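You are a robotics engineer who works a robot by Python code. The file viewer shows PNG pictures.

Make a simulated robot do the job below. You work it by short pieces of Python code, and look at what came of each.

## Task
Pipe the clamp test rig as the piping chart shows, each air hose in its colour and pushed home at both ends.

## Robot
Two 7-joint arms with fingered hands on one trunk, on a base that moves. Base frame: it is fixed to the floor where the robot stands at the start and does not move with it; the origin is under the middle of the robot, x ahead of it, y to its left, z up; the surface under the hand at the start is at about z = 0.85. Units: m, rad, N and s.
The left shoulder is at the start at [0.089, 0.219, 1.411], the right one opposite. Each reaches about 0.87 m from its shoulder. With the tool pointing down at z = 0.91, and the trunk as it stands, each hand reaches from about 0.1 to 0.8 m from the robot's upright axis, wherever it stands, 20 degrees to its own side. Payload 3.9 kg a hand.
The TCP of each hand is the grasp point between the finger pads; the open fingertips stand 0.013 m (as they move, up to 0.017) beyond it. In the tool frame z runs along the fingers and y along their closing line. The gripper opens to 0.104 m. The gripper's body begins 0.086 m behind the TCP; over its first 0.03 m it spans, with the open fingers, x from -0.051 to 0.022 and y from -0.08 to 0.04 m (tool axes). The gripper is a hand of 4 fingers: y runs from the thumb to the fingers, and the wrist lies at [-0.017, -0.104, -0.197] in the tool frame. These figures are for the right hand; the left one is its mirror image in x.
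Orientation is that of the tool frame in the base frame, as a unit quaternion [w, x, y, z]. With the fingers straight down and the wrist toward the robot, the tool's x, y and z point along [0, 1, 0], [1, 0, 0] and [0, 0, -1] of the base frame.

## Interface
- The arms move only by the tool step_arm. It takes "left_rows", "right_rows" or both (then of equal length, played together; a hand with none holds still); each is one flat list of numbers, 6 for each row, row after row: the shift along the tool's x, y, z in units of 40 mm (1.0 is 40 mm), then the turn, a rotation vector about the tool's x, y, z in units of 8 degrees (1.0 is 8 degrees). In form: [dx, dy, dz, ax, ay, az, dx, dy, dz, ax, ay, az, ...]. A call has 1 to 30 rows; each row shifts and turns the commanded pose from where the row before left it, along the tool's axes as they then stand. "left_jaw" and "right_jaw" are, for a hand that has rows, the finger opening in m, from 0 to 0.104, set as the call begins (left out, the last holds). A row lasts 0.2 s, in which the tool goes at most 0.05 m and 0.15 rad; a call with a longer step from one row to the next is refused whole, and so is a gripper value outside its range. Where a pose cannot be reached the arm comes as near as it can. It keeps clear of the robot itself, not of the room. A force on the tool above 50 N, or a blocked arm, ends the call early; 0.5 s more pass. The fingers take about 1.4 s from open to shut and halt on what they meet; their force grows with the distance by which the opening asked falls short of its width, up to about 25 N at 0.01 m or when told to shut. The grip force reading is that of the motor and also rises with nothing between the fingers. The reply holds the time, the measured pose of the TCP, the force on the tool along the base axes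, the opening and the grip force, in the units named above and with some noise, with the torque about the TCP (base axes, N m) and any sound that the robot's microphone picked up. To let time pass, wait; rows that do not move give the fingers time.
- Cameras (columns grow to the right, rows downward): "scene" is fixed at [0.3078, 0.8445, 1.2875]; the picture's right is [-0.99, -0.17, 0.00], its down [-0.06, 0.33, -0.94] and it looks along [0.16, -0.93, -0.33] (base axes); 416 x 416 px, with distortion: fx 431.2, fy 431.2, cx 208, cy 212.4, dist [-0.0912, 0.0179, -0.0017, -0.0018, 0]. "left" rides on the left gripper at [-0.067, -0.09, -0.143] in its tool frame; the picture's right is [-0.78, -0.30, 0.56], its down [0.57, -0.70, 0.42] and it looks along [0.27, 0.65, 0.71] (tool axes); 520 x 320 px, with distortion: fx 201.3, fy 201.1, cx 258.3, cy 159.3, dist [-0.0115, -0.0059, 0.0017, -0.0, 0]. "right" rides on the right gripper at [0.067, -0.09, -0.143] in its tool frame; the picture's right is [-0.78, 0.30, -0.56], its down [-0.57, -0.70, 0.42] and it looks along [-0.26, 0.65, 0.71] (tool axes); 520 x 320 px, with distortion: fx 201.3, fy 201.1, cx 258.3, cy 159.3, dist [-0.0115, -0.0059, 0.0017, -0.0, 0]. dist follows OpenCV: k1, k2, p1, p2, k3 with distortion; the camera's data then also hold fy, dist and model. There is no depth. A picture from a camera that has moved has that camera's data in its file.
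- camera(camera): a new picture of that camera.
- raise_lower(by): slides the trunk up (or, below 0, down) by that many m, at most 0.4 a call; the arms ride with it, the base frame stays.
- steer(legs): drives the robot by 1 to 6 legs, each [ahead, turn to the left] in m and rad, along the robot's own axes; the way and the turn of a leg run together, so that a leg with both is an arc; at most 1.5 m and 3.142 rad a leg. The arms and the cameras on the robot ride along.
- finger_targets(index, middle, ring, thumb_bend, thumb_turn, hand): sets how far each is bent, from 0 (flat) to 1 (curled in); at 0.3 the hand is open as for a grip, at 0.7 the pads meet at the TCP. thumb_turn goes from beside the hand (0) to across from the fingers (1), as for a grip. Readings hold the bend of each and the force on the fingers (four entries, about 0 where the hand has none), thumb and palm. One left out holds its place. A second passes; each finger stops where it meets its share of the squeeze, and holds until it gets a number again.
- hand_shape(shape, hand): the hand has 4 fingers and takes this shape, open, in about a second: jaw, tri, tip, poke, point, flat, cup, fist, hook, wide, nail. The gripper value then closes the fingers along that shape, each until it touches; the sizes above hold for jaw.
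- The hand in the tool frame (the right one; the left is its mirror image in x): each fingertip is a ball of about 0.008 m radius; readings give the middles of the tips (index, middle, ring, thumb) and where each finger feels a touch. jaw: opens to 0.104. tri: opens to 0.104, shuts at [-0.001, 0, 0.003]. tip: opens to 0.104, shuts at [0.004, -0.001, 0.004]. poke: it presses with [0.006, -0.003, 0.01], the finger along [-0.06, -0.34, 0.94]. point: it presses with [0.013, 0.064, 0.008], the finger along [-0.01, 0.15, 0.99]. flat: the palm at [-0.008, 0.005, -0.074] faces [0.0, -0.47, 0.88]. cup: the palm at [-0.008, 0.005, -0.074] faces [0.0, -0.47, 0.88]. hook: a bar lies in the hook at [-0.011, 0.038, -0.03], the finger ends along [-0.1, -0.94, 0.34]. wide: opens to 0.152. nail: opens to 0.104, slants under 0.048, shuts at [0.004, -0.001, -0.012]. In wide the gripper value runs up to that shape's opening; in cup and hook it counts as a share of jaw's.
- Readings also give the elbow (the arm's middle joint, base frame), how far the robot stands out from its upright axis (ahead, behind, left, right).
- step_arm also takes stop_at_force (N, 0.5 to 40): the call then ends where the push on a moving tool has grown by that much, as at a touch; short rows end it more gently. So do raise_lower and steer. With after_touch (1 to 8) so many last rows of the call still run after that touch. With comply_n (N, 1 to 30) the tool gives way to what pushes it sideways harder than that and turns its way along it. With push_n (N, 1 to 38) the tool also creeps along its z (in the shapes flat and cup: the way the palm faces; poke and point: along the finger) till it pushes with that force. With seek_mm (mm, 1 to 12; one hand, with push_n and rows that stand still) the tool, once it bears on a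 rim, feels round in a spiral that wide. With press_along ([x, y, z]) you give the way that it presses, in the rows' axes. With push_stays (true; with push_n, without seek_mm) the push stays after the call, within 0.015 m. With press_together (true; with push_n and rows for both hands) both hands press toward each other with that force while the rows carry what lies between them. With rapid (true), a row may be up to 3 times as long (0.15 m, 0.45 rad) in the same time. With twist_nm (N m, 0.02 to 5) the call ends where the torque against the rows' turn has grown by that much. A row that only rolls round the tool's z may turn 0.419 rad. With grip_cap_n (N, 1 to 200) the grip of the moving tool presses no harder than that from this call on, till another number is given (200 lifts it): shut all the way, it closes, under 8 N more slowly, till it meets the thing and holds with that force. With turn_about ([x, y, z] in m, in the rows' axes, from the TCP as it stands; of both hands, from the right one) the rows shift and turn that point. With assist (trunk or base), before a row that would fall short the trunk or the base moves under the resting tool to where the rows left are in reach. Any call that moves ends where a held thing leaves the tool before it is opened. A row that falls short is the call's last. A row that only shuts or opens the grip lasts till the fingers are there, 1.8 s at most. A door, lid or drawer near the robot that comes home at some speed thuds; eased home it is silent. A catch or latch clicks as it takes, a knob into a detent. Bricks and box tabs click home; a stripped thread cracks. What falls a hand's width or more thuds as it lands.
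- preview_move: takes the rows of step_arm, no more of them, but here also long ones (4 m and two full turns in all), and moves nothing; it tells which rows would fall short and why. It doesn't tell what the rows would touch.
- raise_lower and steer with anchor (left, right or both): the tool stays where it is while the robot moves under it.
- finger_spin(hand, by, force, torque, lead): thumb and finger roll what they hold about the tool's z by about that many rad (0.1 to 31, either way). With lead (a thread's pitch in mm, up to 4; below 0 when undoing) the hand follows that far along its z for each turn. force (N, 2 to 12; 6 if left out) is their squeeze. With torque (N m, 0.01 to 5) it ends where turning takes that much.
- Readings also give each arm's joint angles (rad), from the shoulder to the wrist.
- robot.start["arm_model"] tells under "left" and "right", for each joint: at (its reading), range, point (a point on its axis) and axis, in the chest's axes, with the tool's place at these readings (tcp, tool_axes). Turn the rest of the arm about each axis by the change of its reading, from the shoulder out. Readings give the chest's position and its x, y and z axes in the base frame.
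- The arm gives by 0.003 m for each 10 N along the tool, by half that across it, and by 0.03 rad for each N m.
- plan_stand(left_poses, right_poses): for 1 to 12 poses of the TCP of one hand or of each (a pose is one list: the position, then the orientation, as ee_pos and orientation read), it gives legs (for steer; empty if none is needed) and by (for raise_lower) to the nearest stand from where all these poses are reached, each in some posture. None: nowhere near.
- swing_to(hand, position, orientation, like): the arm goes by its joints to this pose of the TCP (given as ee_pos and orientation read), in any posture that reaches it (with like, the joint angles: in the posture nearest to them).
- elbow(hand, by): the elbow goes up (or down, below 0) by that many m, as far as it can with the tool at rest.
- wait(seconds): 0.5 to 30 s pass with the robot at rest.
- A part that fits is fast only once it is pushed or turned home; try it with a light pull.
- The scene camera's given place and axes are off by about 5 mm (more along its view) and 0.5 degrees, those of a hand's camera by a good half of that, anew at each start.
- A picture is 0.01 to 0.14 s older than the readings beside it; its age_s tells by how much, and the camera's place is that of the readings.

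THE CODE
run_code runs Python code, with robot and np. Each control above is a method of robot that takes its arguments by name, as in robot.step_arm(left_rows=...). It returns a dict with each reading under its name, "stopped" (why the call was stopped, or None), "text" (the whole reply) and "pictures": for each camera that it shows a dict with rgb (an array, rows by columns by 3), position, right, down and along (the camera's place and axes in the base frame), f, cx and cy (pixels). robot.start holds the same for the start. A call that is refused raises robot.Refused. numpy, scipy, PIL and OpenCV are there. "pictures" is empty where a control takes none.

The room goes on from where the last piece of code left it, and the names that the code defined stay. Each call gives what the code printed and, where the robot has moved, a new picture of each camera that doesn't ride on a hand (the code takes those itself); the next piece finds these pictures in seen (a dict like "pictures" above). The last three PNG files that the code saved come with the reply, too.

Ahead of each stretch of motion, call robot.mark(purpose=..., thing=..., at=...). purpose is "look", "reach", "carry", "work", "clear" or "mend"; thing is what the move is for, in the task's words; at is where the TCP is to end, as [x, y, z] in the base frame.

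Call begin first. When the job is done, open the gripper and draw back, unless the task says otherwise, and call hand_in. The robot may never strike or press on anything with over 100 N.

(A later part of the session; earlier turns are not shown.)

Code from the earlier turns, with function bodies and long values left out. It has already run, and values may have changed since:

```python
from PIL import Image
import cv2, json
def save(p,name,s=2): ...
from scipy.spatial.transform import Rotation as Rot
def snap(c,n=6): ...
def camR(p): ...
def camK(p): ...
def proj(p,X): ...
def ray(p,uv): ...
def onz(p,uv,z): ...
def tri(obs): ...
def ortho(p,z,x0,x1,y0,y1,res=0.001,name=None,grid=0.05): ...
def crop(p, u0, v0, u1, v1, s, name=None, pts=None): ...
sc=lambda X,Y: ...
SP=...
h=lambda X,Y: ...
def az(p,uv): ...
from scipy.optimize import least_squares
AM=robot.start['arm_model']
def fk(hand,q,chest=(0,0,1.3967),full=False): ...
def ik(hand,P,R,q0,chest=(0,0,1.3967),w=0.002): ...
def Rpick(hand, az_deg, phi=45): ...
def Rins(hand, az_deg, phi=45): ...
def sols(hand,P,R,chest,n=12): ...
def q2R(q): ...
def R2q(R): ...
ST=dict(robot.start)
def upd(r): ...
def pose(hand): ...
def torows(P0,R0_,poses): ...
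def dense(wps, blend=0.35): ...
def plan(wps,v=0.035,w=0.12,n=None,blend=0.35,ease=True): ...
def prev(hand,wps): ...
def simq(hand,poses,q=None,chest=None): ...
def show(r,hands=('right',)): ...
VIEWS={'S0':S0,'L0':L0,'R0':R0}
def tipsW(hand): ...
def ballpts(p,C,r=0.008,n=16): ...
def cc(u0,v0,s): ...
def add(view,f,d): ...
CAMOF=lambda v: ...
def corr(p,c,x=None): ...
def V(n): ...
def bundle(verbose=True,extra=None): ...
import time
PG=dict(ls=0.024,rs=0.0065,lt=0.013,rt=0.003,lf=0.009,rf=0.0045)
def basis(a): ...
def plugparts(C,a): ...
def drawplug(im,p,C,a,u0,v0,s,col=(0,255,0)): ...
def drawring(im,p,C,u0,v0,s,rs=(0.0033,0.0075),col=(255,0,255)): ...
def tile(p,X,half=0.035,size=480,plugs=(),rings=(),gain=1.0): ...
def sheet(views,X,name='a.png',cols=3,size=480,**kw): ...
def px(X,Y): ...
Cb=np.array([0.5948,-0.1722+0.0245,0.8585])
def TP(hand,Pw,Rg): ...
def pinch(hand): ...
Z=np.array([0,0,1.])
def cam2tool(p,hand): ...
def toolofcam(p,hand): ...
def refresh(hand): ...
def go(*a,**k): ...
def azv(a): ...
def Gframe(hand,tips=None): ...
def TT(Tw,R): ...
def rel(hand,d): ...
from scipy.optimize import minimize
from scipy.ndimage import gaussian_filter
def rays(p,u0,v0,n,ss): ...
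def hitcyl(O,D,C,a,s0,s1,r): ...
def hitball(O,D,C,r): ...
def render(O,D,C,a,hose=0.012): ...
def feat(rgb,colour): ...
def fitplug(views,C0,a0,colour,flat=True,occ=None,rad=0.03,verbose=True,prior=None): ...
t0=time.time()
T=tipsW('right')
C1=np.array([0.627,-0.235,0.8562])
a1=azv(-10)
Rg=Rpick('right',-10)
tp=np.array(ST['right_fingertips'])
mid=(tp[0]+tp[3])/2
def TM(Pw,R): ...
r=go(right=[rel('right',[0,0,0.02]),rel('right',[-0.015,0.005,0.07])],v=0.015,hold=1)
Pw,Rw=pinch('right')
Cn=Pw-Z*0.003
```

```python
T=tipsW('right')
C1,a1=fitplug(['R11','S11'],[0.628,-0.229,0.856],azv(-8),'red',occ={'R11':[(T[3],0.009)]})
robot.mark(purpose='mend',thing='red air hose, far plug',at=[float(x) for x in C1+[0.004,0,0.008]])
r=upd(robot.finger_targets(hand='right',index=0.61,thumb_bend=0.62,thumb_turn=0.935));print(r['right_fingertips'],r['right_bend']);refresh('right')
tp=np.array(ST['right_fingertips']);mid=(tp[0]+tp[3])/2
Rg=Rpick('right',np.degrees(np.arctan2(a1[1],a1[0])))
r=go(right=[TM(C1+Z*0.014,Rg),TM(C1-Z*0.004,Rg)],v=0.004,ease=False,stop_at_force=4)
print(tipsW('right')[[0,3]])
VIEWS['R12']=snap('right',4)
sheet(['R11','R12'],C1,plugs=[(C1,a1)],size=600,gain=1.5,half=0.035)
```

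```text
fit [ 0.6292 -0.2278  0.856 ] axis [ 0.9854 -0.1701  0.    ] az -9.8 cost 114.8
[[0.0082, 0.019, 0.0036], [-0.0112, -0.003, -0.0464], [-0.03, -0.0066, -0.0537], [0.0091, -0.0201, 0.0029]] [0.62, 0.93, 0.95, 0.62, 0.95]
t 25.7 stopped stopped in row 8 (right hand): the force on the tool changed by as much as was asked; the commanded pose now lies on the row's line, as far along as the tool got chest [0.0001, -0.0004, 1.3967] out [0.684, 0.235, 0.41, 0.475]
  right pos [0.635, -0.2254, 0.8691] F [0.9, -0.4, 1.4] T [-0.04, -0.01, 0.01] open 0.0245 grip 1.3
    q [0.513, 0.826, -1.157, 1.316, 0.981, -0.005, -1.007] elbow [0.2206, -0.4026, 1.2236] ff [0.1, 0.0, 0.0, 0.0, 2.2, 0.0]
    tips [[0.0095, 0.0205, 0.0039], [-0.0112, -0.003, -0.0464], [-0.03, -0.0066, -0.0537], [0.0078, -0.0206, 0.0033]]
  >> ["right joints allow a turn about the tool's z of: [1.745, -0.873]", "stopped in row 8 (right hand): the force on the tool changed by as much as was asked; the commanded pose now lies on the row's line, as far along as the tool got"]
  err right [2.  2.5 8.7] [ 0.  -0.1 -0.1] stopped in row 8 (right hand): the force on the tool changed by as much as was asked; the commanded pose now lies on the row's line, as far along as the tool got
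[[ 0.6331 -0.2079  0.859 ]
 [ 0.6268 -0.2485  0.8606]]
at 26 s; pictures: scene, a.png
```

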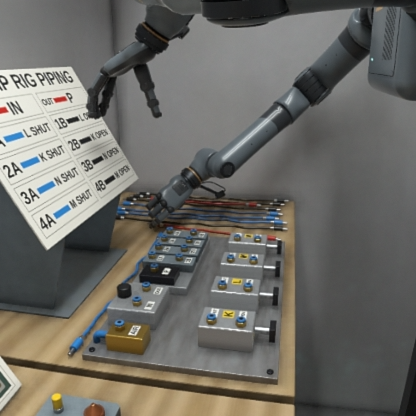

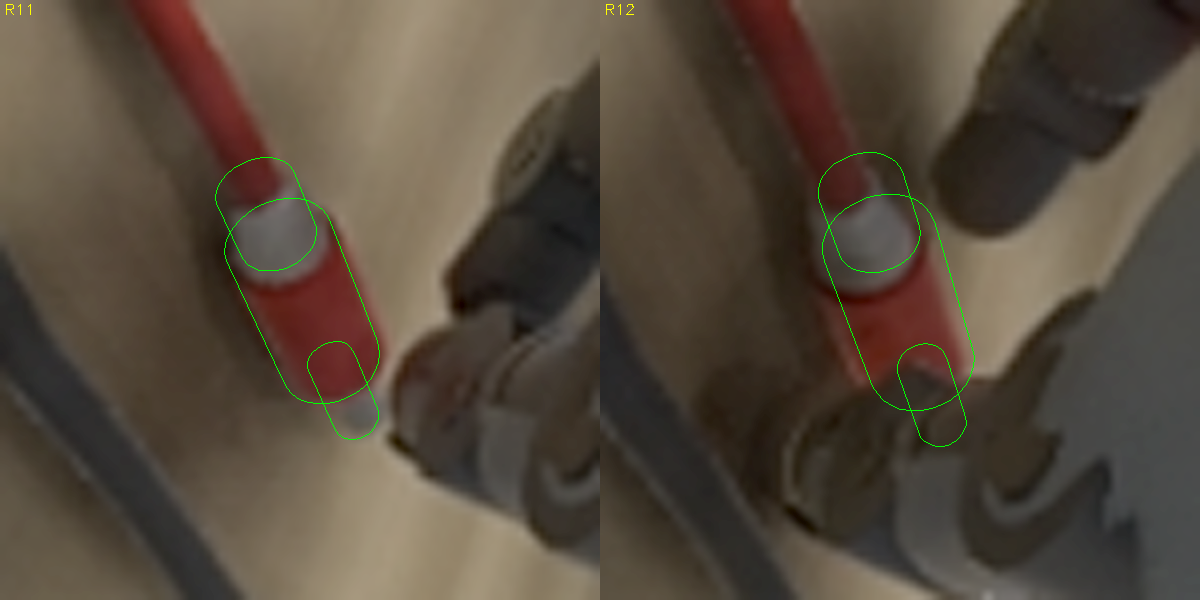

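```python
r=go(right=[rel('right',[0,0,0.04])],v=0.02)
r=upd(robot.hand_shape(shape='nail',hand='right'));show(r);print(r['right_bend']);refresh('right')
Rv=Rpick('right',-10,30)
r=go(right=[(C1+np.array([0.004,0,0.035]),Rv)],right_jaw=0.022,hold=3);print(r['right_bend'])
VIEWS['R13']=snap('right',6);VIEWS['S13']=snap('scene',6);VIEWS['L13']=snap('left',6)
T=tipsW('right');print(T)
sheet(['R13','S13','L13'],(T[0]+T[3])/2,size=500,gain=1.9,half=0.045)
im,_=tile(V('R13'),(T[0]+T[3])/2,size=1000,gain=2.2,half=0.05);u0,v0,s=_
for c in(T[0],T[3]):
    for u,v in ballpts(V('R13'),c): cv2.circle(im,(int((u-u0+.5)*s),int((v-v0+.5)*s)),1,(0,255,0),-1)
Image.fromarray(im).save('b.png')
```

```text
t 26.9 stopped None chest [0.0004, -0.0006, 1.3967] out [0.684, 0.235, 0.41, 0.496]
  right pos [0.634, -0.2288, 0.9076] F [0.1, 0.9, -0.1] T [-0.02, 0.0, 0.02] open 0.0256 grip 0.1
    q [0.45, 0.89, -1.031, 1.466, 0.906, -0.117, -0.965] elbow [0.2049, -0.4193, 1.231] ff [0.0, 0.0, 0.1, 0.0, 0.0, 0.1]
    tips [[0.0095, 0.0205, 0.0039], [-0.0112, -0.003, -0.0464], [-0.03, -0.0066, -0.0537], [0.0089, -0.022, 0.0026]]
  >> ["right joints allow a turn about the tool's z of: [1.396, -4.189]"]
  err right [ 0.5 -0.  -0.9] [0.1 0.  0. ] None
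t 27.8 stopped None chest [0.0005, -0.0004, 1.3967] out [0.684, 0.235, 0.41, 0.496]
  right pos [0.6342, -0.2286, 0.9074] F [-0.8, 0.1, -0.1] T [-0.01, 0.01, -0.03] open 0.0956 grip 0.0
    q [0.452, 0.89, -1.031, 1.466, 0.908, -0.115, -0.967] elbow [0.2049, -0.4193, 1.231] ff [0.0, 0.0, 0.1, 0.1, 0.0, 0.0]
    tips [[0.0122, 0.058, 0.003], [-0.0112, -0.003, -0.0464], [-0.03, -0.0066, -0.0537], [0.0012, -0.0586, 0.0006]]
[0.31, 0.93, 0.95, 0.37, 0.97]
t 29.7 stopped None chest [-0.0006, 0.0001, 1.3969] out [0.684, 0.235, 0.41, 0.48]
  right pos [0.6327, -0.2278, 0.8917] F [-0.8, 0.3, 0.0] T [-0.02, 0.01, 0.01] open 0.024 grip 0.5
    q [0.789, 0.929, -1.332, 1.361, 1.745, -0.25, -1.358] elbow [0.2668, -0.4117, 1.2817] ff [0.1, 0.1, 0.0, 0.0, 0.1, 0.0]
    tips [[0.0088, 0.0182, -0.0119], [-0.0112, -0.003, -0.0464], [-0.03, -0.0066, -0.0537], [0.0003, -0.0214, -0.0132]]
  >> ["right joints allow a turn about the tool's z of: [5.76, -3.84]"]
  err right [-0.5 -0.   0.7] [-0.1 -0.   0. ] None
[0.72, 0.93, 0.95, 0.5, 1.0]
[[ 0.6217 -0.2069  0.8976]
 [ 0.6182 -0.2277  0.9375]
 [ 0.6301 -0.2334  0.9532]
 [ 0.6215 -0.2471  0.903 ]]
at 30 s; pictures: scene, a.png, b.png
```

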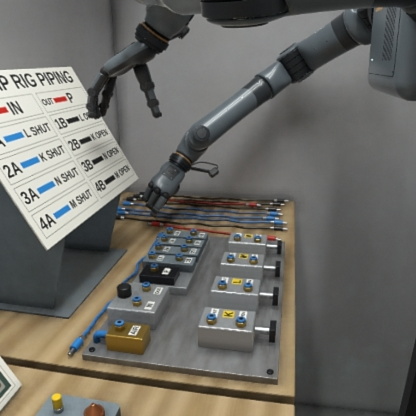

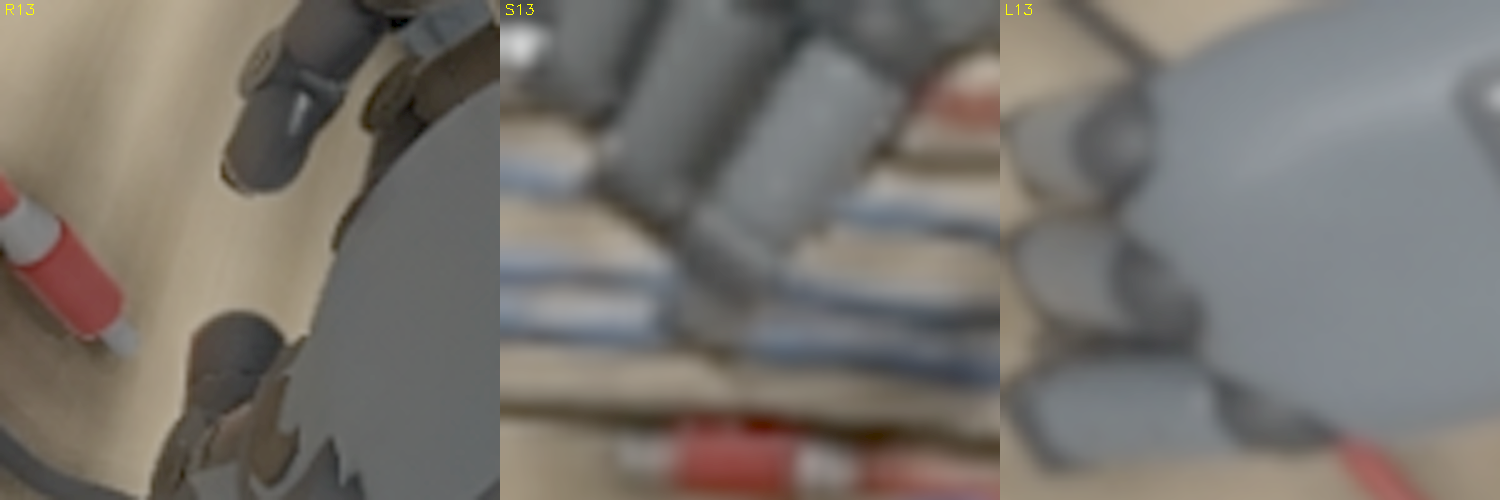

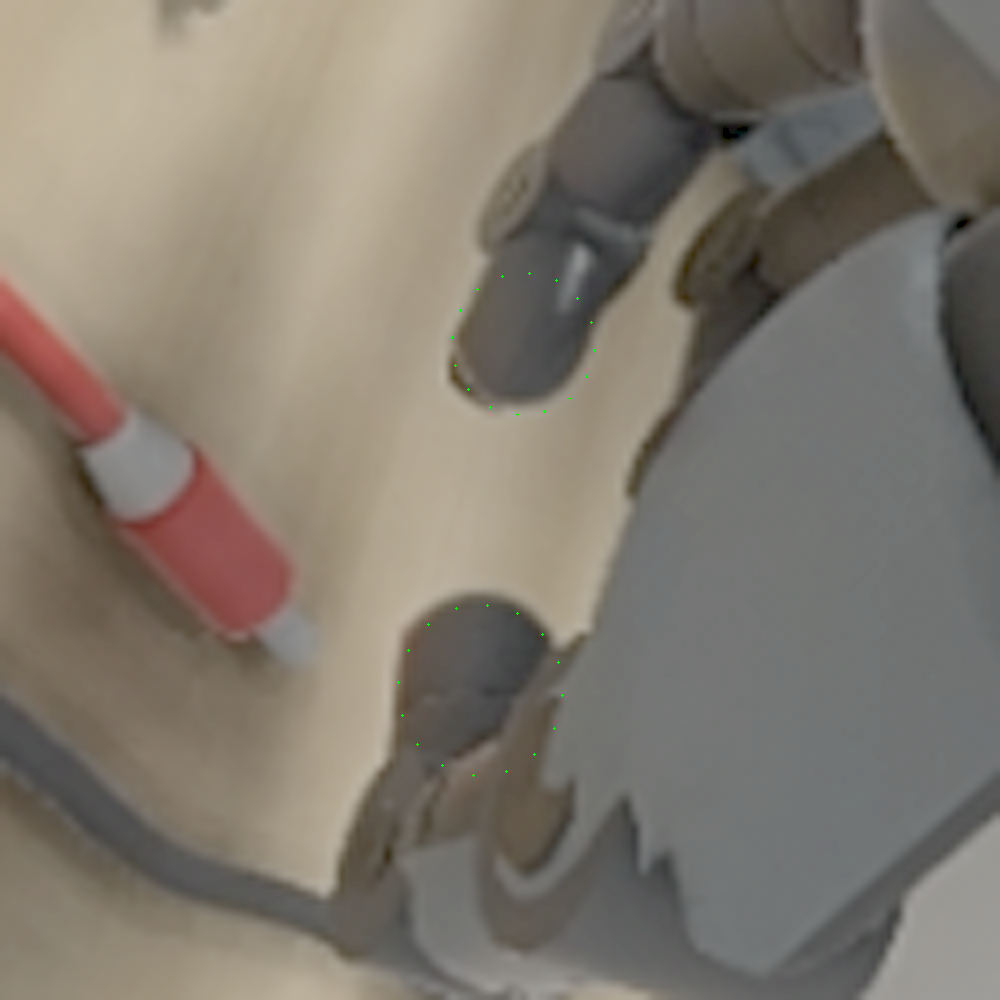

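```python
ortho(V('R0'),0.853,0.27,0.68,-0.32,-0.12,0.0005,'a.png',grid=0.02)
save(VIEWS['R13'],'b.png',2)
print(onz(V('S13'),sc(1280,351),0.856),onz(V('S13'),sc(1338,358),0.856))
```

```text
[ 0.3074 -0.1928  0.856 ] [ 0.2827 -0.1893  0.856 ]
at 30 s; pictures: a.png, b.png
```

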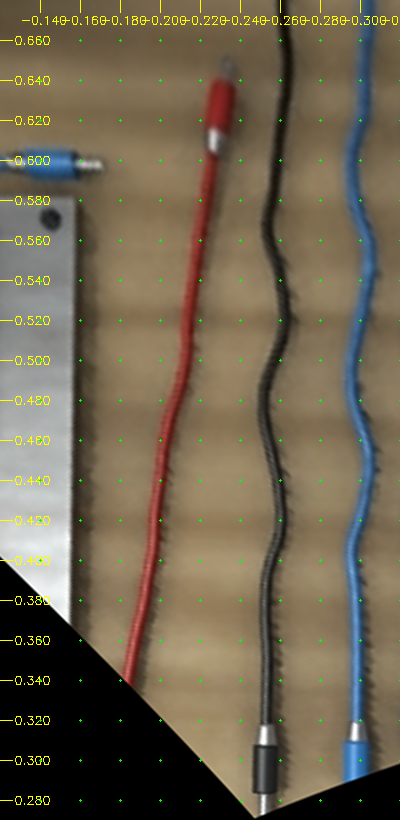

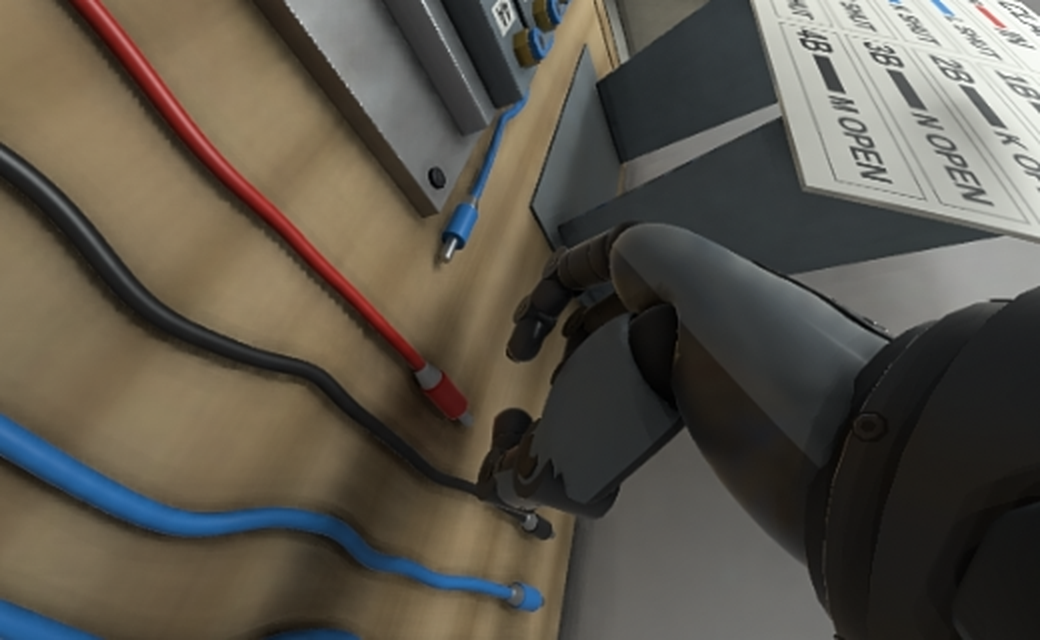

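```python
def ike(hand,P,R,q0,ey,chest=None):
    chest=np.array(ST['chest position']) if chest is None else chest
    rg=np.array(AM[hand]['range']); q0=np.clip(q0,rg[:,0]+.06,rg[:,1]-.06)
    def f(q):
        p,r,pts=fk(hand,q,chest,True); return np.r_[p-P,0.2*Rot.from_matrix(r@R.T).as_rotvec(),0.05*(pts[3][1]-ey),0.0005*(q-q0)]
    s=least_squares(f,q0,bounds=(rg[:,0]+.05,rg[:,1]-.05),max_nfev=100)
    return s.x,np.linalg.norm(s.fun[:6]),fk(hand,s.x,chest,True)[2][3]
NM=np.array([0.0045,-0.0016,-0.0125])
Hm=np.array([0.465,-0.203,0.8585]);Rn=Rpick('right',-10,0)
Pt=Hm+Z*0.05-Rn@NM
q0=np.array(ST['right_joint angles'])
s=simq('right',plan([pose('right'),(Pt,Rn)]));print([x[1][1].round(3) for x in s],s[-1][0])
for ey in(-0.3,-0.35,-0.4):
    q,e,el=ike('right',Pt,Rn,q0,ey);print(ey,q,e,el)
    print('   ',[fk('right',q0+(q-q0)*t)[0].round(3).tolist() for t in(0.25,0.5,0.75)])
```

```text
[np.float64(-0.418), np.float64(-0.429), np.float64(-0.437), np.float64(-0.444), np.float64(-0.449), np.float64(-0.451)] [ 0.8014  1.1413 -1.4276  1.7175  1.8782 -0.5201 -1.0669]
-0.3 [ 1.3247  1.0058 -2.0705  1.5807  2.8123 -0.3503 -1.682 ] 0.000363472285099789 [ 0.3156 -0.3996  1.393 ]
    [[0.595, -0.198, 0.886], [0.553, -0.186, 0.884], [0.51, -0.189, 0.886]]
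-0.35 [ 1.3236  1.0068 -2.0693  1.5808  2.8123 -0.3506 -1.683 ] 0.00018105764522129 [ 0.3154 -0.3999  1.3929]
    [[0.595, -0.198, 0.886], [0.553, -0.187, 0.884], [0.51, -0.19, 0.887]]
-0.4 [ 1.309   1.0172 -2.049   1.5903  2.7665 -0.3491 -1.6495] 8.915933752630975e-06 [ 0.3128 -0.4028  1.391 ]
    [[0.596, -0.199, 0.887], [0.554, -0.188, 0.885], [0.511, -0.19, 0.887]]
at 30 s; pictures: none, as the robot has not moved
```

```python
robot.mark(purpose='reach',thing='red air hose, middle',at=[float(x) for x in Hm-Rn@NM])
r=upd(robot.elbow(hand='right',by=-0.12));show(r);refresh('right')
s=simq('right',plan([pose('right'),(Pt,Rn)]));print([x[1][1].round(3) for x in s],s[-1][0])
if min(x[1][1] for x in s)>-0.42:
    r=go(right=[(np.array([0.55,-0.215,0.915]),Rpick('right',-10,15)),(Hm+Z*0.025-Rn@NM,Rn)],right_jaw=0.016,hold=1)
    VIEWS['R14']=snap('right',4);T=tipsW('right');print(T)
    ortho(V('R14'),0.8525,0.40,0.54,-0.28,-0.14,0.00025,'a.png',grid=0.02)
    save(VIEWS['R14'],'b.png',2)
```

```text
t 31.4 stopped None chest [-0.0, -0.0001, 1.3979] out [0.684, 0.235, 0.41, 0.428]
  right pos [0.6338, -0.226, 0.8907] F [0.1, 0.1, -0.4] T [-0.02, -0.01, 0.02] open 0.023 grip 0.0
    q [0.335, 0.532, -0.429, 1.316, 1.136, -0.77, -1.503] elbow [0.1949, -0.3506, 1.1683] ff [0.1, 0.1, 0.0, 0.1, 0.0, 0.0]
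    tips [[0.0088, 0.0182, -0.0119], [-0.0112, -0.003, -0.0464], [-0.03, -0.0066, -0.0537], [0.0012, -0.0206, -0.0133]]
[np.float64(-0.357), np.float64(-0.366), np.float64(-0.374), np.float64(-0.381), np.float64(-0.387), np.float64(-0.389)] [ 0.1249  0.6624 -0.4281  1.6856  1.2153 -1.1672 -1.0852]
t 33.2 stopped None chest [0.0004, 0.0001, 1.3961] out [0.684, 0.235, 0.41, 0.458]
  right pos [0.4716, -0.2022, 0.8727] F [-0.1, -0.2, -0.3] T [-0.03, 0.01, -0.03] open 0.0155 grip 0.1
    q [0.134, 0.621, -0.435, 1.609, 1.199, -1.145, -1.136] elbow [0.1374, -0.3815, 1.1582] ff [0.0, 0.1, 0.1, 0.0, 0.0, 0.1]
    tips [[0.0087, 0.0152, -0.0115], [-0.0112, -0.003, -0.0464], [-0.03, -0.0066, -0.0537], [0.0016, -0.0166, -0.013]]
  >> ["right joints allow a turn about the tool's z of: [1.571, -2.618]"]
  err right [1.9 0.  1.7] [ 0.   0.  -0.1] None
[[ 0.4651 -0.1866  0.8847]
 [ 0.4814 -0.2079  0.9197]
 [ 0.4993 -0.2147  0.927 ]
 [ 0.4665 -0.2191  0.8862]]
at 33 s; pictures: scene, a.png, b.png
```

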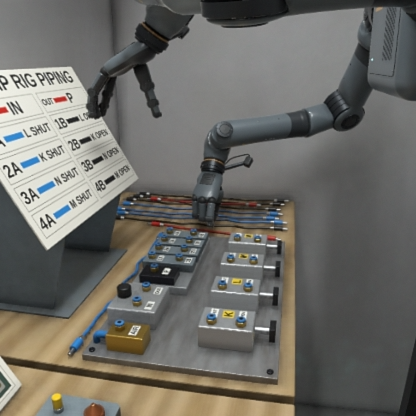

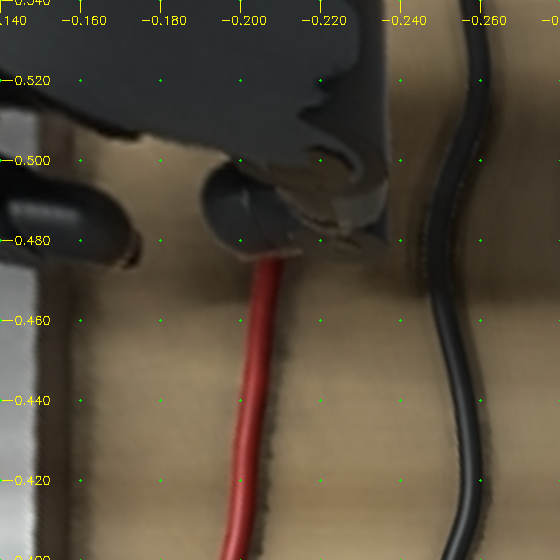

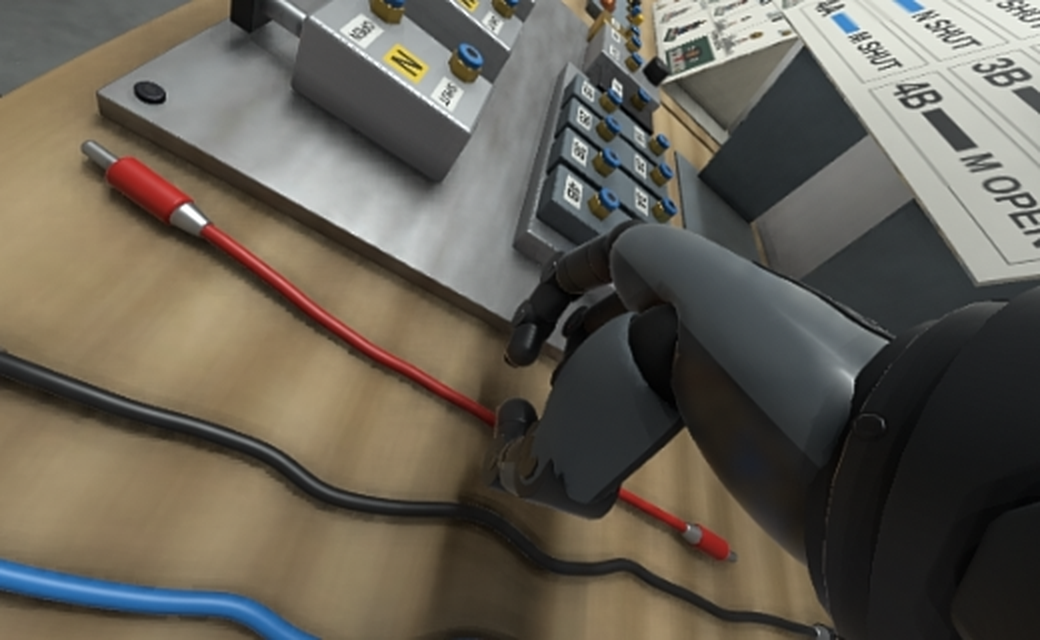

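```python
Hm=np.array([0.465,-0.2058,0.8585]);tp=np.array(ST['right_fingertips']);NM=(tp[0]+tp[3])/2
r=go(right=[(Hm+Z*0.004-Rn@NM,Rn)],v=0.012,quiet=True)
r=upd(robot.step_arm(right_rows=[0]*6*3,push_n=3));show(r);refresh('right');print(tipsW('right')[[0,3]])
r=upd(robot.step_arm(right_rows=[0]*6*4,push_n=3,right_jaw=0.0,grip_cap_n=5));show(r);refresh('right');print(tipsW('right')[[0,3]])
VIEWS['R15']=snap('right',4)
robot.mark(purpose='carry',thing='red air hose',at=[0.45,-0.1,1.2])
r=go(right=[rel('right',[0,0,0.05])],v=0.008,ease=False,hold=1)
VIEWS['R16']=snap('right',4)
sheet([('R15',Hm),('R16',Hm+Z*0.045)],None,size=600,gain=1.6,half=0.06)
```

```text
t 34.8 stopped None chest [0.0004, 0.0001, 1.3961] out [0.684, 0.235, 0.41, 0.45]
  right pos [0.4704, -0.2063, 0.8462] F [0.0, -0.3, 1.1] T [-0.01, -0.01, 0.0] open 0.0156 grip 0.0
    q [0.145, 0.593, -0.454, 1.52, 1.206, -1.107, -1.201] elbow [0.1401, -0.3712, 1.1584] ff [0.1, 0.1, 0.0, 0.0, 1.1, 0.1]
    tips [[0.0087, 0.0152, -0.0115], [-0.0112, -0.003, -0.0464], [-0.03, -0.0066, -0.0537], [0.0016, -0.0166, -0.013]]
  >> ["right joints allow a turn about the tool's z of: [1.571, -2.618]"]
[[ 0.4631 -0.1897  0.8574]
 [ 0.4645 -0.2223  0.859 ]]
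t 36.7 stopped None chest [0.0003, 0.0002, 1.3961] out [0.684, 0.235, 0.41, 0.45]
  right pos [0.4702, -0.2059, 0.8464] F [0.6, 0.4, 2.8] T [-0.06, 0.02, 0.02] open 0.0 grip 4.8
    q [0.143, 0.593, -0.454, 1.522, 1.206, -1.107, -1.199] elbow [0.1401, -0.3712, 1.1584] ff [0.4, 0.0, 0.0, 0.0, 2.4, 0.0]
    tips [[0.0084, 0.0053, -0.0106], [-0.0109, -0.0028, -0.0534], [-0.0294, -0.0071, -0.0612], [0.0008, -0.0115, -0.0127]]
  >> ["right joints allow a turn about the tool's z of: [1.571, -2.618]"]
[[ 0.4615 -0.1992  0.8567]
 [ 0.4661 -0.2171  0.8588]]
t 38.5 stopped None chest [0.0004, -0.0, 1.3961] out [0.684, 0.235, 0.41, 0.467]
  right pos [0.4696, -0.2049, 0.8945] F [-0.2, -0.4, -0.4] T [-0.01, 0.02, -0.01] open 0.0 grip 5.1
    q [0.117, 0.654, -0.414, 1.684, 1.208, -1.175, -1.093] elbow [0.1333, -0.3883, 1.1632] ff [0.0, 0.0, 0.0, 0.0, 0.0, 0.0]
    tips [[0.0084, 0.0053, -0.0106], [-0.0102, -0.003, -0.0566], [-0.0295, -0.0048, -0.0633], [0.0008, -0.0115, -0.0127]]
  >> ["right joints allow a turn about the tool's z of: [1.745, -2.793]"]
  err right [ 0.7  1.  -1.6] [-0.  -0.1 -0.1] None
at 39 s; pictures: scene, a.png
```

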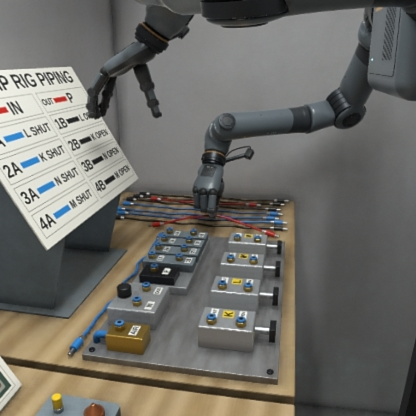

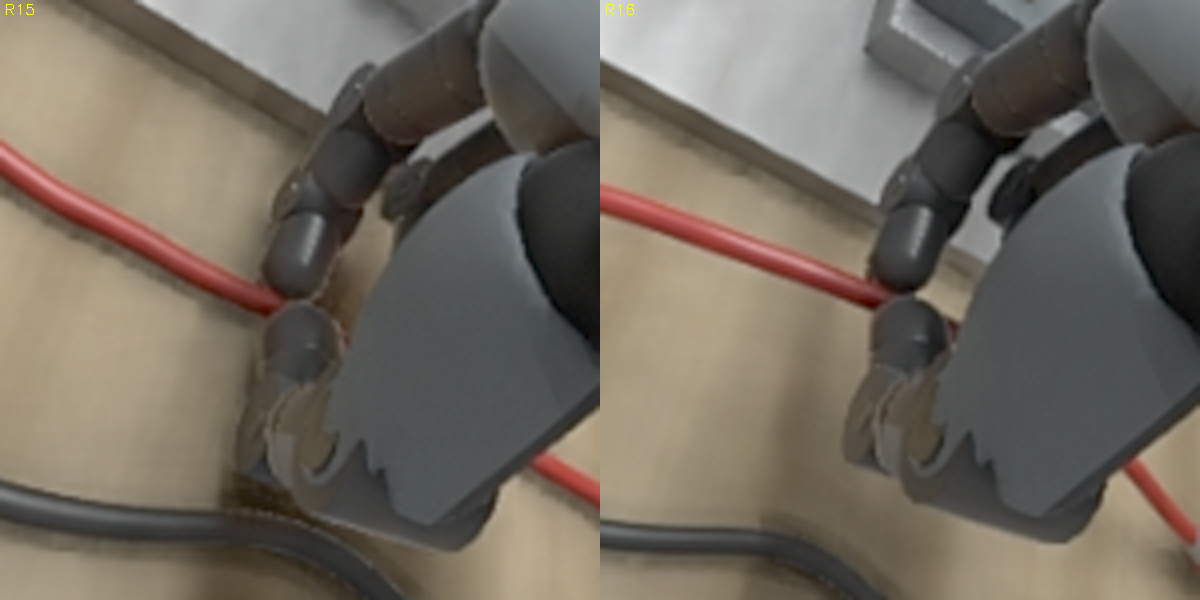

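```python
r=go(right=[(np.array([0.47,-0.205,1.02]),Rn),(np.array([0.47,-0.17,1.09]),Rn)],v=0.02,hold=2)
VIEWS['R17']=snap('right',4);VIEWS['S17']=snap('scene',4);VIEWS['L17']=snap('left',4)
crop(VIEWS['S17'],120,70,320,270,5,'a.png');save(VIEWS['R17'],'b.png',2)
```

```text
t 43.9 stopped None chest [0.0004, -0.0, 1.3961] out [0.684, 0.235, 0.41, 0.5]
  right pos [0.4703, -0.1704, 1.0921] F [0.3, 0.3, -0.2] T [0.01, 0.02, -0.01] open 0.0 grip 4.9
    q [0.225, 0.794, -0.264, 2.115, 1.321, -1.454, -0.665] elbow [0.1607, -0.4226, 1.2025] ff [0.0, 0.0, 0.0, 0.0, 0.0, 0.1]
    tips [[0.0084, 0.0053, -0.0106], [-0.0102, -0.003, -0.0566], [-0.0295, -0.0048, -0.0633], [0.0008, -0.0115, -0.0127]]
  >> ["right joints allow a turn about the tool's z of: [2.443, -1.92]"]
  err right [ 0.3 -0.4  2.1] [-0.2  0.2 -0.1] None
at 44 s; pictures: scene, a.png, b.png
```

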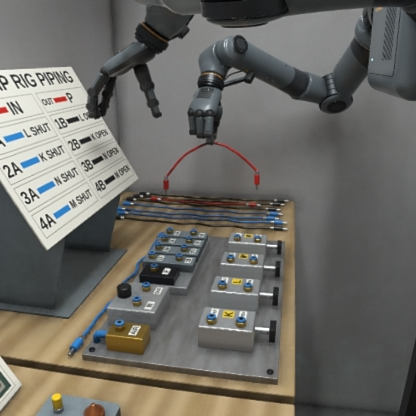

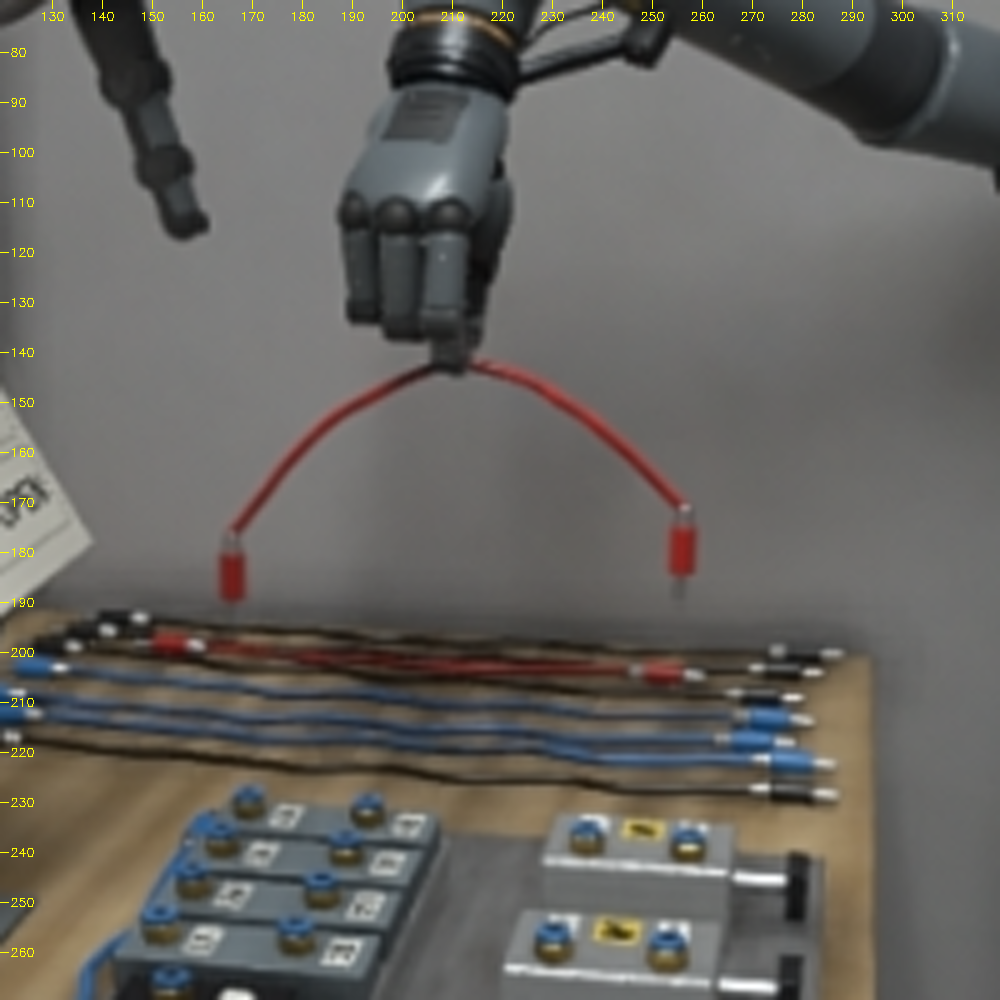

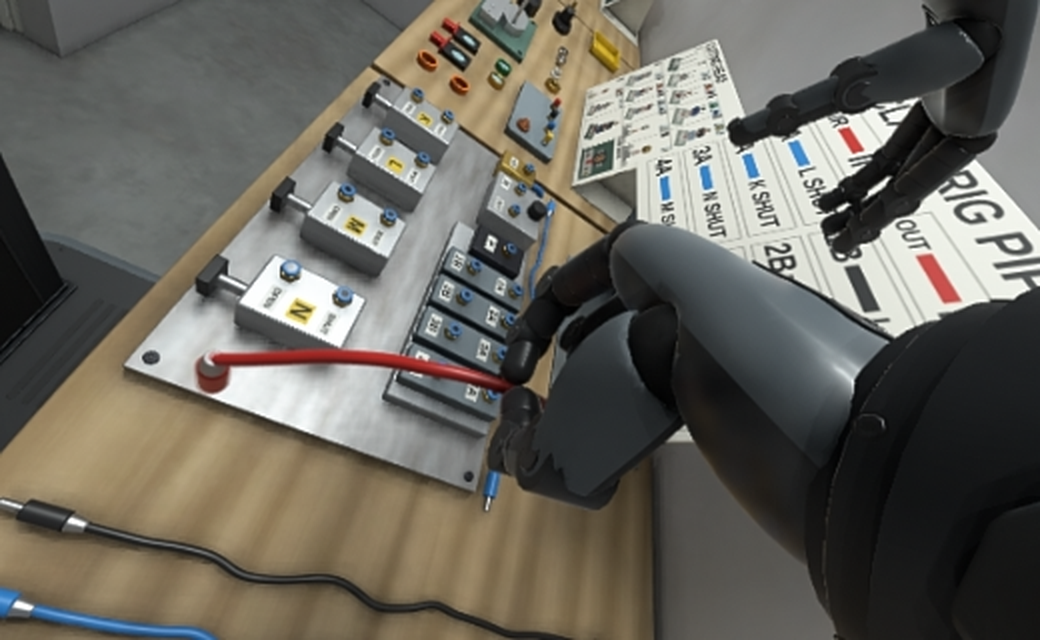

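```python
crop(VIEWS['R17'],110,30,290,220,7,'a.png');crop(VIEWS['R14'],160,0,350,130,7,'b.png')
```

```text
at 44 s; pictures: a.png, b.png
```

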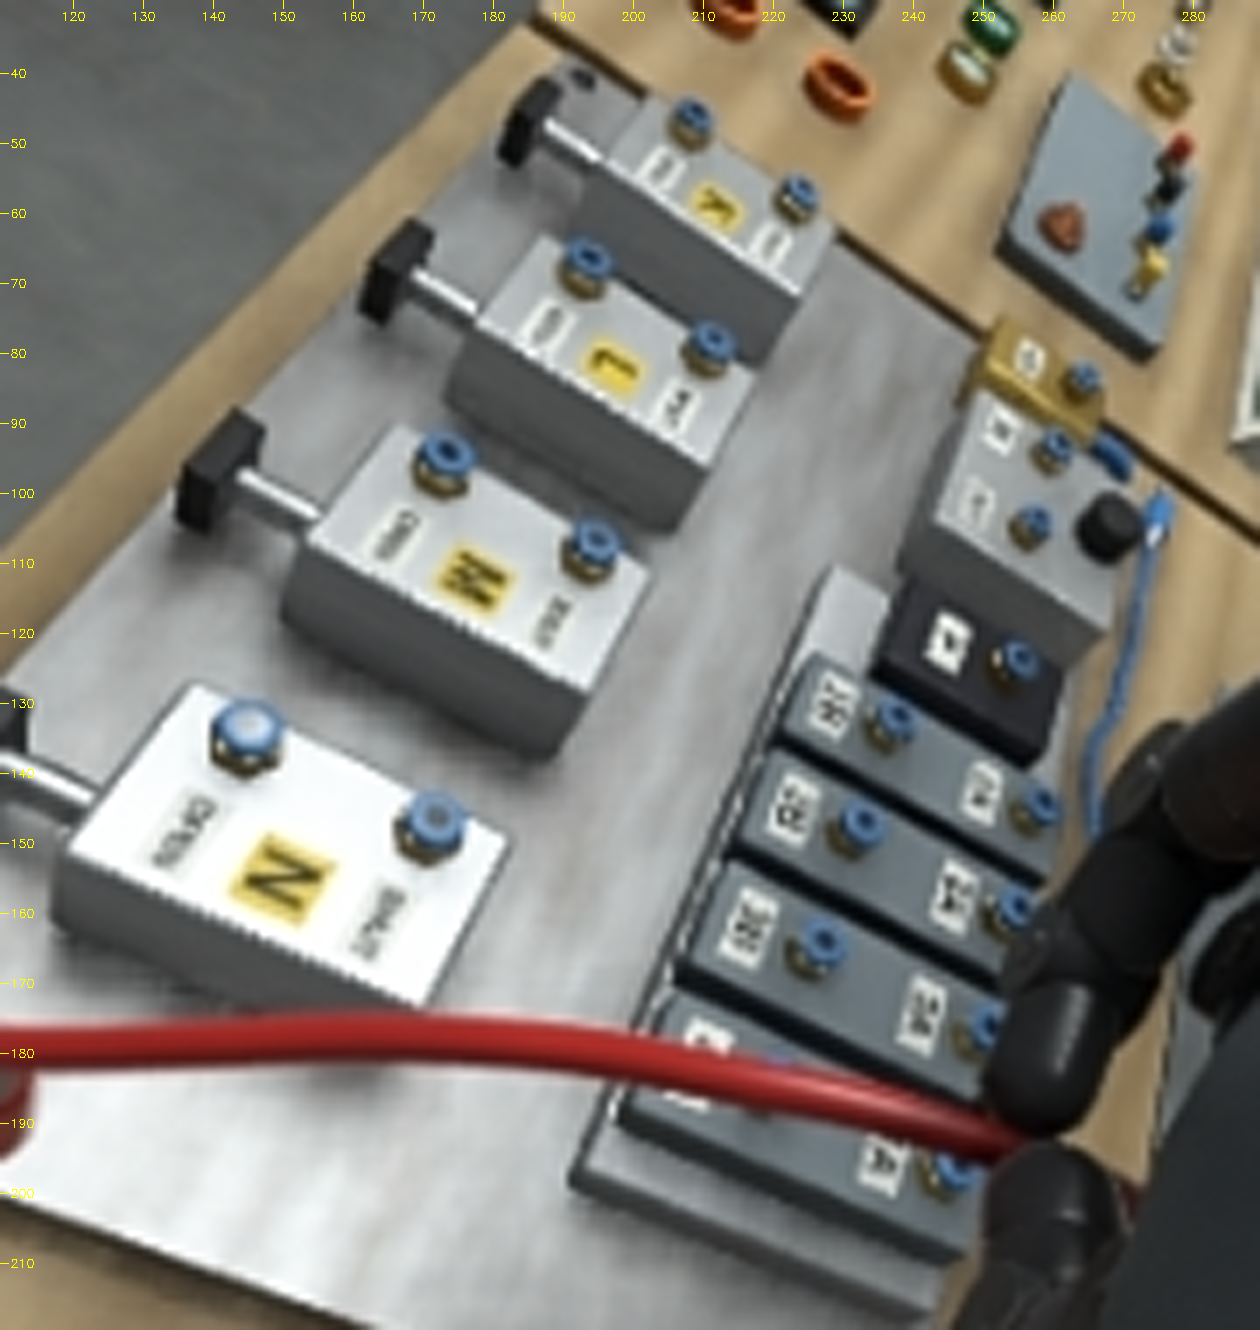

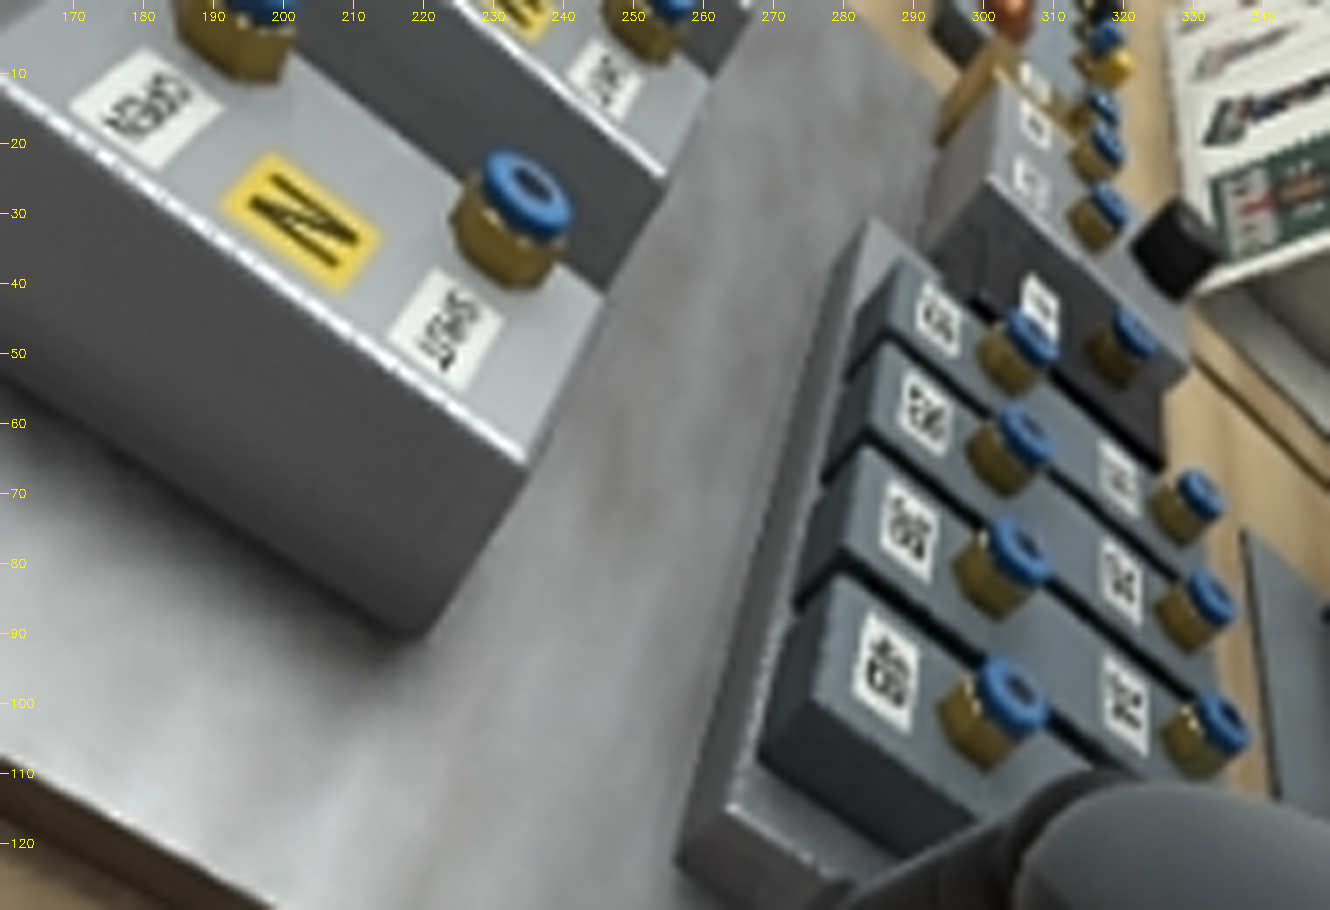

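```python
add('R17',cc(110,30,7),{'KO':(692,116),'KS':(798,191),'LO':(589,259),'LS':(712,341),'MO':(448,455),'MS':(595,542),'NO':(248,724),'NS':(437,817),'AIR':(1086,375),'IN':(1058,442),'OUT':(1036,519),'P':(1021,657),'1B':(899,713),'2B':(864,820),'3B':(826,940),'1A':(1044,801),'2A':(1019,906),'screwFL':(582,78)})
add('R14',cc(160,0,7),{'NS':(530,186),'4B':(1018,688),'3B':(1025,546),'2B':(1029,431),'1B':(1035,336),'3A':(1227,718),'2A':(1214,594),'1A':(1204,492),'P':(1138,330),'OUT':(1113,203),'IN':(1111,144)})
add('S0',sc,{'screwFL':(1260,1151)})
PORTS=list(SP)
def rigfit(X):
    # ports of one kind lie on a regular grid
    res=[];g=lambda k:X[k]
    for row in(['1A','2A','3A','4A'],['1B','2B','3B','4B'],['KS','LS','MS','NS'],['KO','LO','MO','NO']):
        p=[g(k) for k in row];res+=list(p[0]-2*p[1]+p[2])+list(p[1]-2*p[2]+p[3])+[p[0][2]-p[3][2]]
    res+=list(g('1A')-g('1B')-g('4A')+g('4B'))+list(g('KS')-g('KO')-g('NS')+g('NO'))+[g('1A')[2]-g('1B')[2],g('KS')[2]-g('KO')[2],g('IN')[2]-g('OUT')[2]]
    return np.array(res)/0.0001
bundle(extra=rigfit)
```

```text
{'scene': array([ 0.0025, -0.0017, -0.001 ,  0.0029, -0.0036,  0.0019]), 'left': array([ 0.0026, -0.0025, -0.0026,  0.0017, -0.0076, -0.0052]), 'right': array([ 0.0015,  0.0012, -0.0064,  0.0008, -0.0014,  0.0007])}
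L0 rms 0.3 {'b0tip': [-0.0, -0.9]}
R0 rms 0.34 {'2A': [-0.2, -1.1]}
R1 rms 0.36 {'chartL': [-0.0, -1.4]}
R14 rms 0.17 {}
R17 rms 0.16 {}
S0 rms 0.19 {}
1A [0.553  0.0602 0.9118]
1B [0.4952 0.0613 0.9119]
2A [0.5521 0.0144 0.9118]
2B [0.4943 0.0154 0.9119]
3A [ 0.5512 -0.0315  0.9118]
3B [ 0.4934 -0.0304  0.9119]
4A [ 0.5503 -0.0773  0.9118]
4B [ 0.4925 -0.0763  0.9119]
AIR [0.5342 0.305  0.9058]
IN [0.5265 0.2407 0.912 ]
KO [0.3476 0.2771 0.9159]
KS [0.3935 0.2765 0.9159]
LO [0.3454 0.1679 0.9159]
LS [0.3913 0.1673 0.9159]
MO [0.3432 0.0588 0.9159]
MS [0.3891 0.0581 0.9159]
NO [ 0.341  -0.0504  0.9159]
NS [ 0.3868 -0.051   0.9159]
OUT [0.5255 0.1895 0.912 ]
P [0.5323 0.1155 0.9123]
b0tip [ 0.595  -0.1712  0.8588]
chartL [0.6444 0.2999 1.018 ]
chartR [ 0.6363 -0.1211  1.0166]
plFR [ 0.576  -0.1593  0.8631]
r1tip [ 0.6459 -0.2348  0.8578]
screwFL [0.2982 0.3332 0.8657]
screwFR [ 0.5649 -0.1478  0.8652]
stand [ 0.6546 -0.0609  0.8537]
standL [0.6597 0.2372 0.8537]
subc [ 0.5671 -0.1084  0.8789]
v4c [ 0.5654 -0.0957  0.898 ]
at 44 s; pictures: none, as the robot has not moved
```

```python
def Rv(yaw,tilt=0,hand='right'):
    # upright tool with its y (thumb to fingers) at this azimuth; tilt>0 lowers the index side
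    return Rpick(hand,yaw-90 if hand=='right' else yaw+90,tilt)
refresh('right');refresh('left');P,R=pose('right')
CA,_=fitplug(['R17','S17'],[0.355,-0.15,0.99],[0,0,-1],'red',flat=False,prior=[30,30,30,0.05,0.05])
print('A in tool',R.T@(CA-P))
CB=onz(V('S17'),(166,185.3),0.98);print(CB)
d=ray(V('S17'),(166,185.3));o=V('S17')['position'];CB=o+d*(-0.19-o[1])/d[1];print('B',CB,R.T@(CB-P))
print(prev('left',[(np.array([0.47,0.30,1.04]),Rv(-45,0,'left'))]))
print(prev('right',[(np.array([0.525,0.075,1.08]),Rv(0,8))]))
robot.mark(purpose='carry',thing='red air hose to OUT',at=[0.525,0.08,1.07])
r=upd(robot.hand_shape(shape='tri',hand='left'))
r=go(right=[(np.array([0.49,-0.06,1.10]),Rv(45,3)),(np.array([0.522,0.08,1.085]),Rv(0,8))],left=[(np.array([0.52,0.2,1.15]),Rv(-20,0,'left')),(np.array([0.48,0.31,1.03]),Rv(-45,0,'left'))],v=0.02,w=0.07,hold=2,left_jaw=0.04)
def look(n,cams='RLS',k=4):
    for c in cams: VIEWS[c+str(n)]=snap(CAMOF(c),k)
look(18)
save(VIEWS['R18'],'a.png',2);save(VIEWS['L18'],'b.png',2)
```

```text
fit [ 0.361  -0.1567  0.9897] axis [ 0.0002  0.0002 -1.    ] az 43.4 cost 404.4
A in tool [ 0.11   -0.0057  0.1026]
[ 0.589  -0.2039  0.98  ]
B [ 0.5853 -0.19    0.9841] [-0.1167  0.0007  0.107 ]
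left hand would fall short: row 1 (row 1: joint 7 at its end (1 is at the shoulder); short by 0.104 m and 0.227 rad; another posture of the arm reaches the last pose; with assist the robot looks for a place from which the rows are in reach)
every row is in reach
t 52.0 stopped None chest [0.0006, 0.0002, 1.3973] out [0.568, 0.235, 0.553, 0.323]
  right pos [0.5106, 0.0275, 1.0923] F [-0.3, 0.6, -0.2] T [0.0, -0.01, 0.04] open 0.0 grip 5.2
    q [0.449, 0.223, -0.853, 1.934, 0.007, -1.592, 0.695] elbow [0.2178, -0.252, 1.1437] ff [0.1, 0.0, 0.1, 0.1, 0.0, 0.0]
    tips [[0.0084, 0.0053, -0.0106], [-0.0102, -0.003, -0.0566], [-0.0295, -0.0048, -0.0633], [0.0012, -0.0102, -0.0135]]
  left pos [0.5018, 0.2462, 1.097] F [-0.4, -0.1, 0.7] T [0.03, 0.0, 0.01] open 0.0394 grip 0.1
    q [1.698, 1.59, -2.161, 1.95, -1.562, 0.307, -3.007] elbow [0.1942, 0.4769, 1.4952] ff [0.0, 0.0, 0.0, 0.1, 0.0, 0.0]
    tips [[-0.0084, 0.0285, 0.0042], [0.0116, 0.0269, 0.0038], [0.0295, -0.0068, -0.0538], [0.0001, -0.0288, 0.0034]]
  >> ['left hand out of reach, approached as far as the arm can: row 17 (row 17: joint 7 at its end (1 is at the shoulder); short by 0.017 m and 0.07 rad)', "left joints allow a turn about the tool's z of: [0.0, 0.0]", "right joints allow a turn about the tool's z of: [0.873, -4.014]"]
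  err right [-11.4 -52.5   7.3] [ 2.   0.6 16.9] None
  err left [ 21.8 -63.8  67. ] [ 1.  -0.8 16.1] None
at 53 s; pictures: scene, a.png, b.png
```

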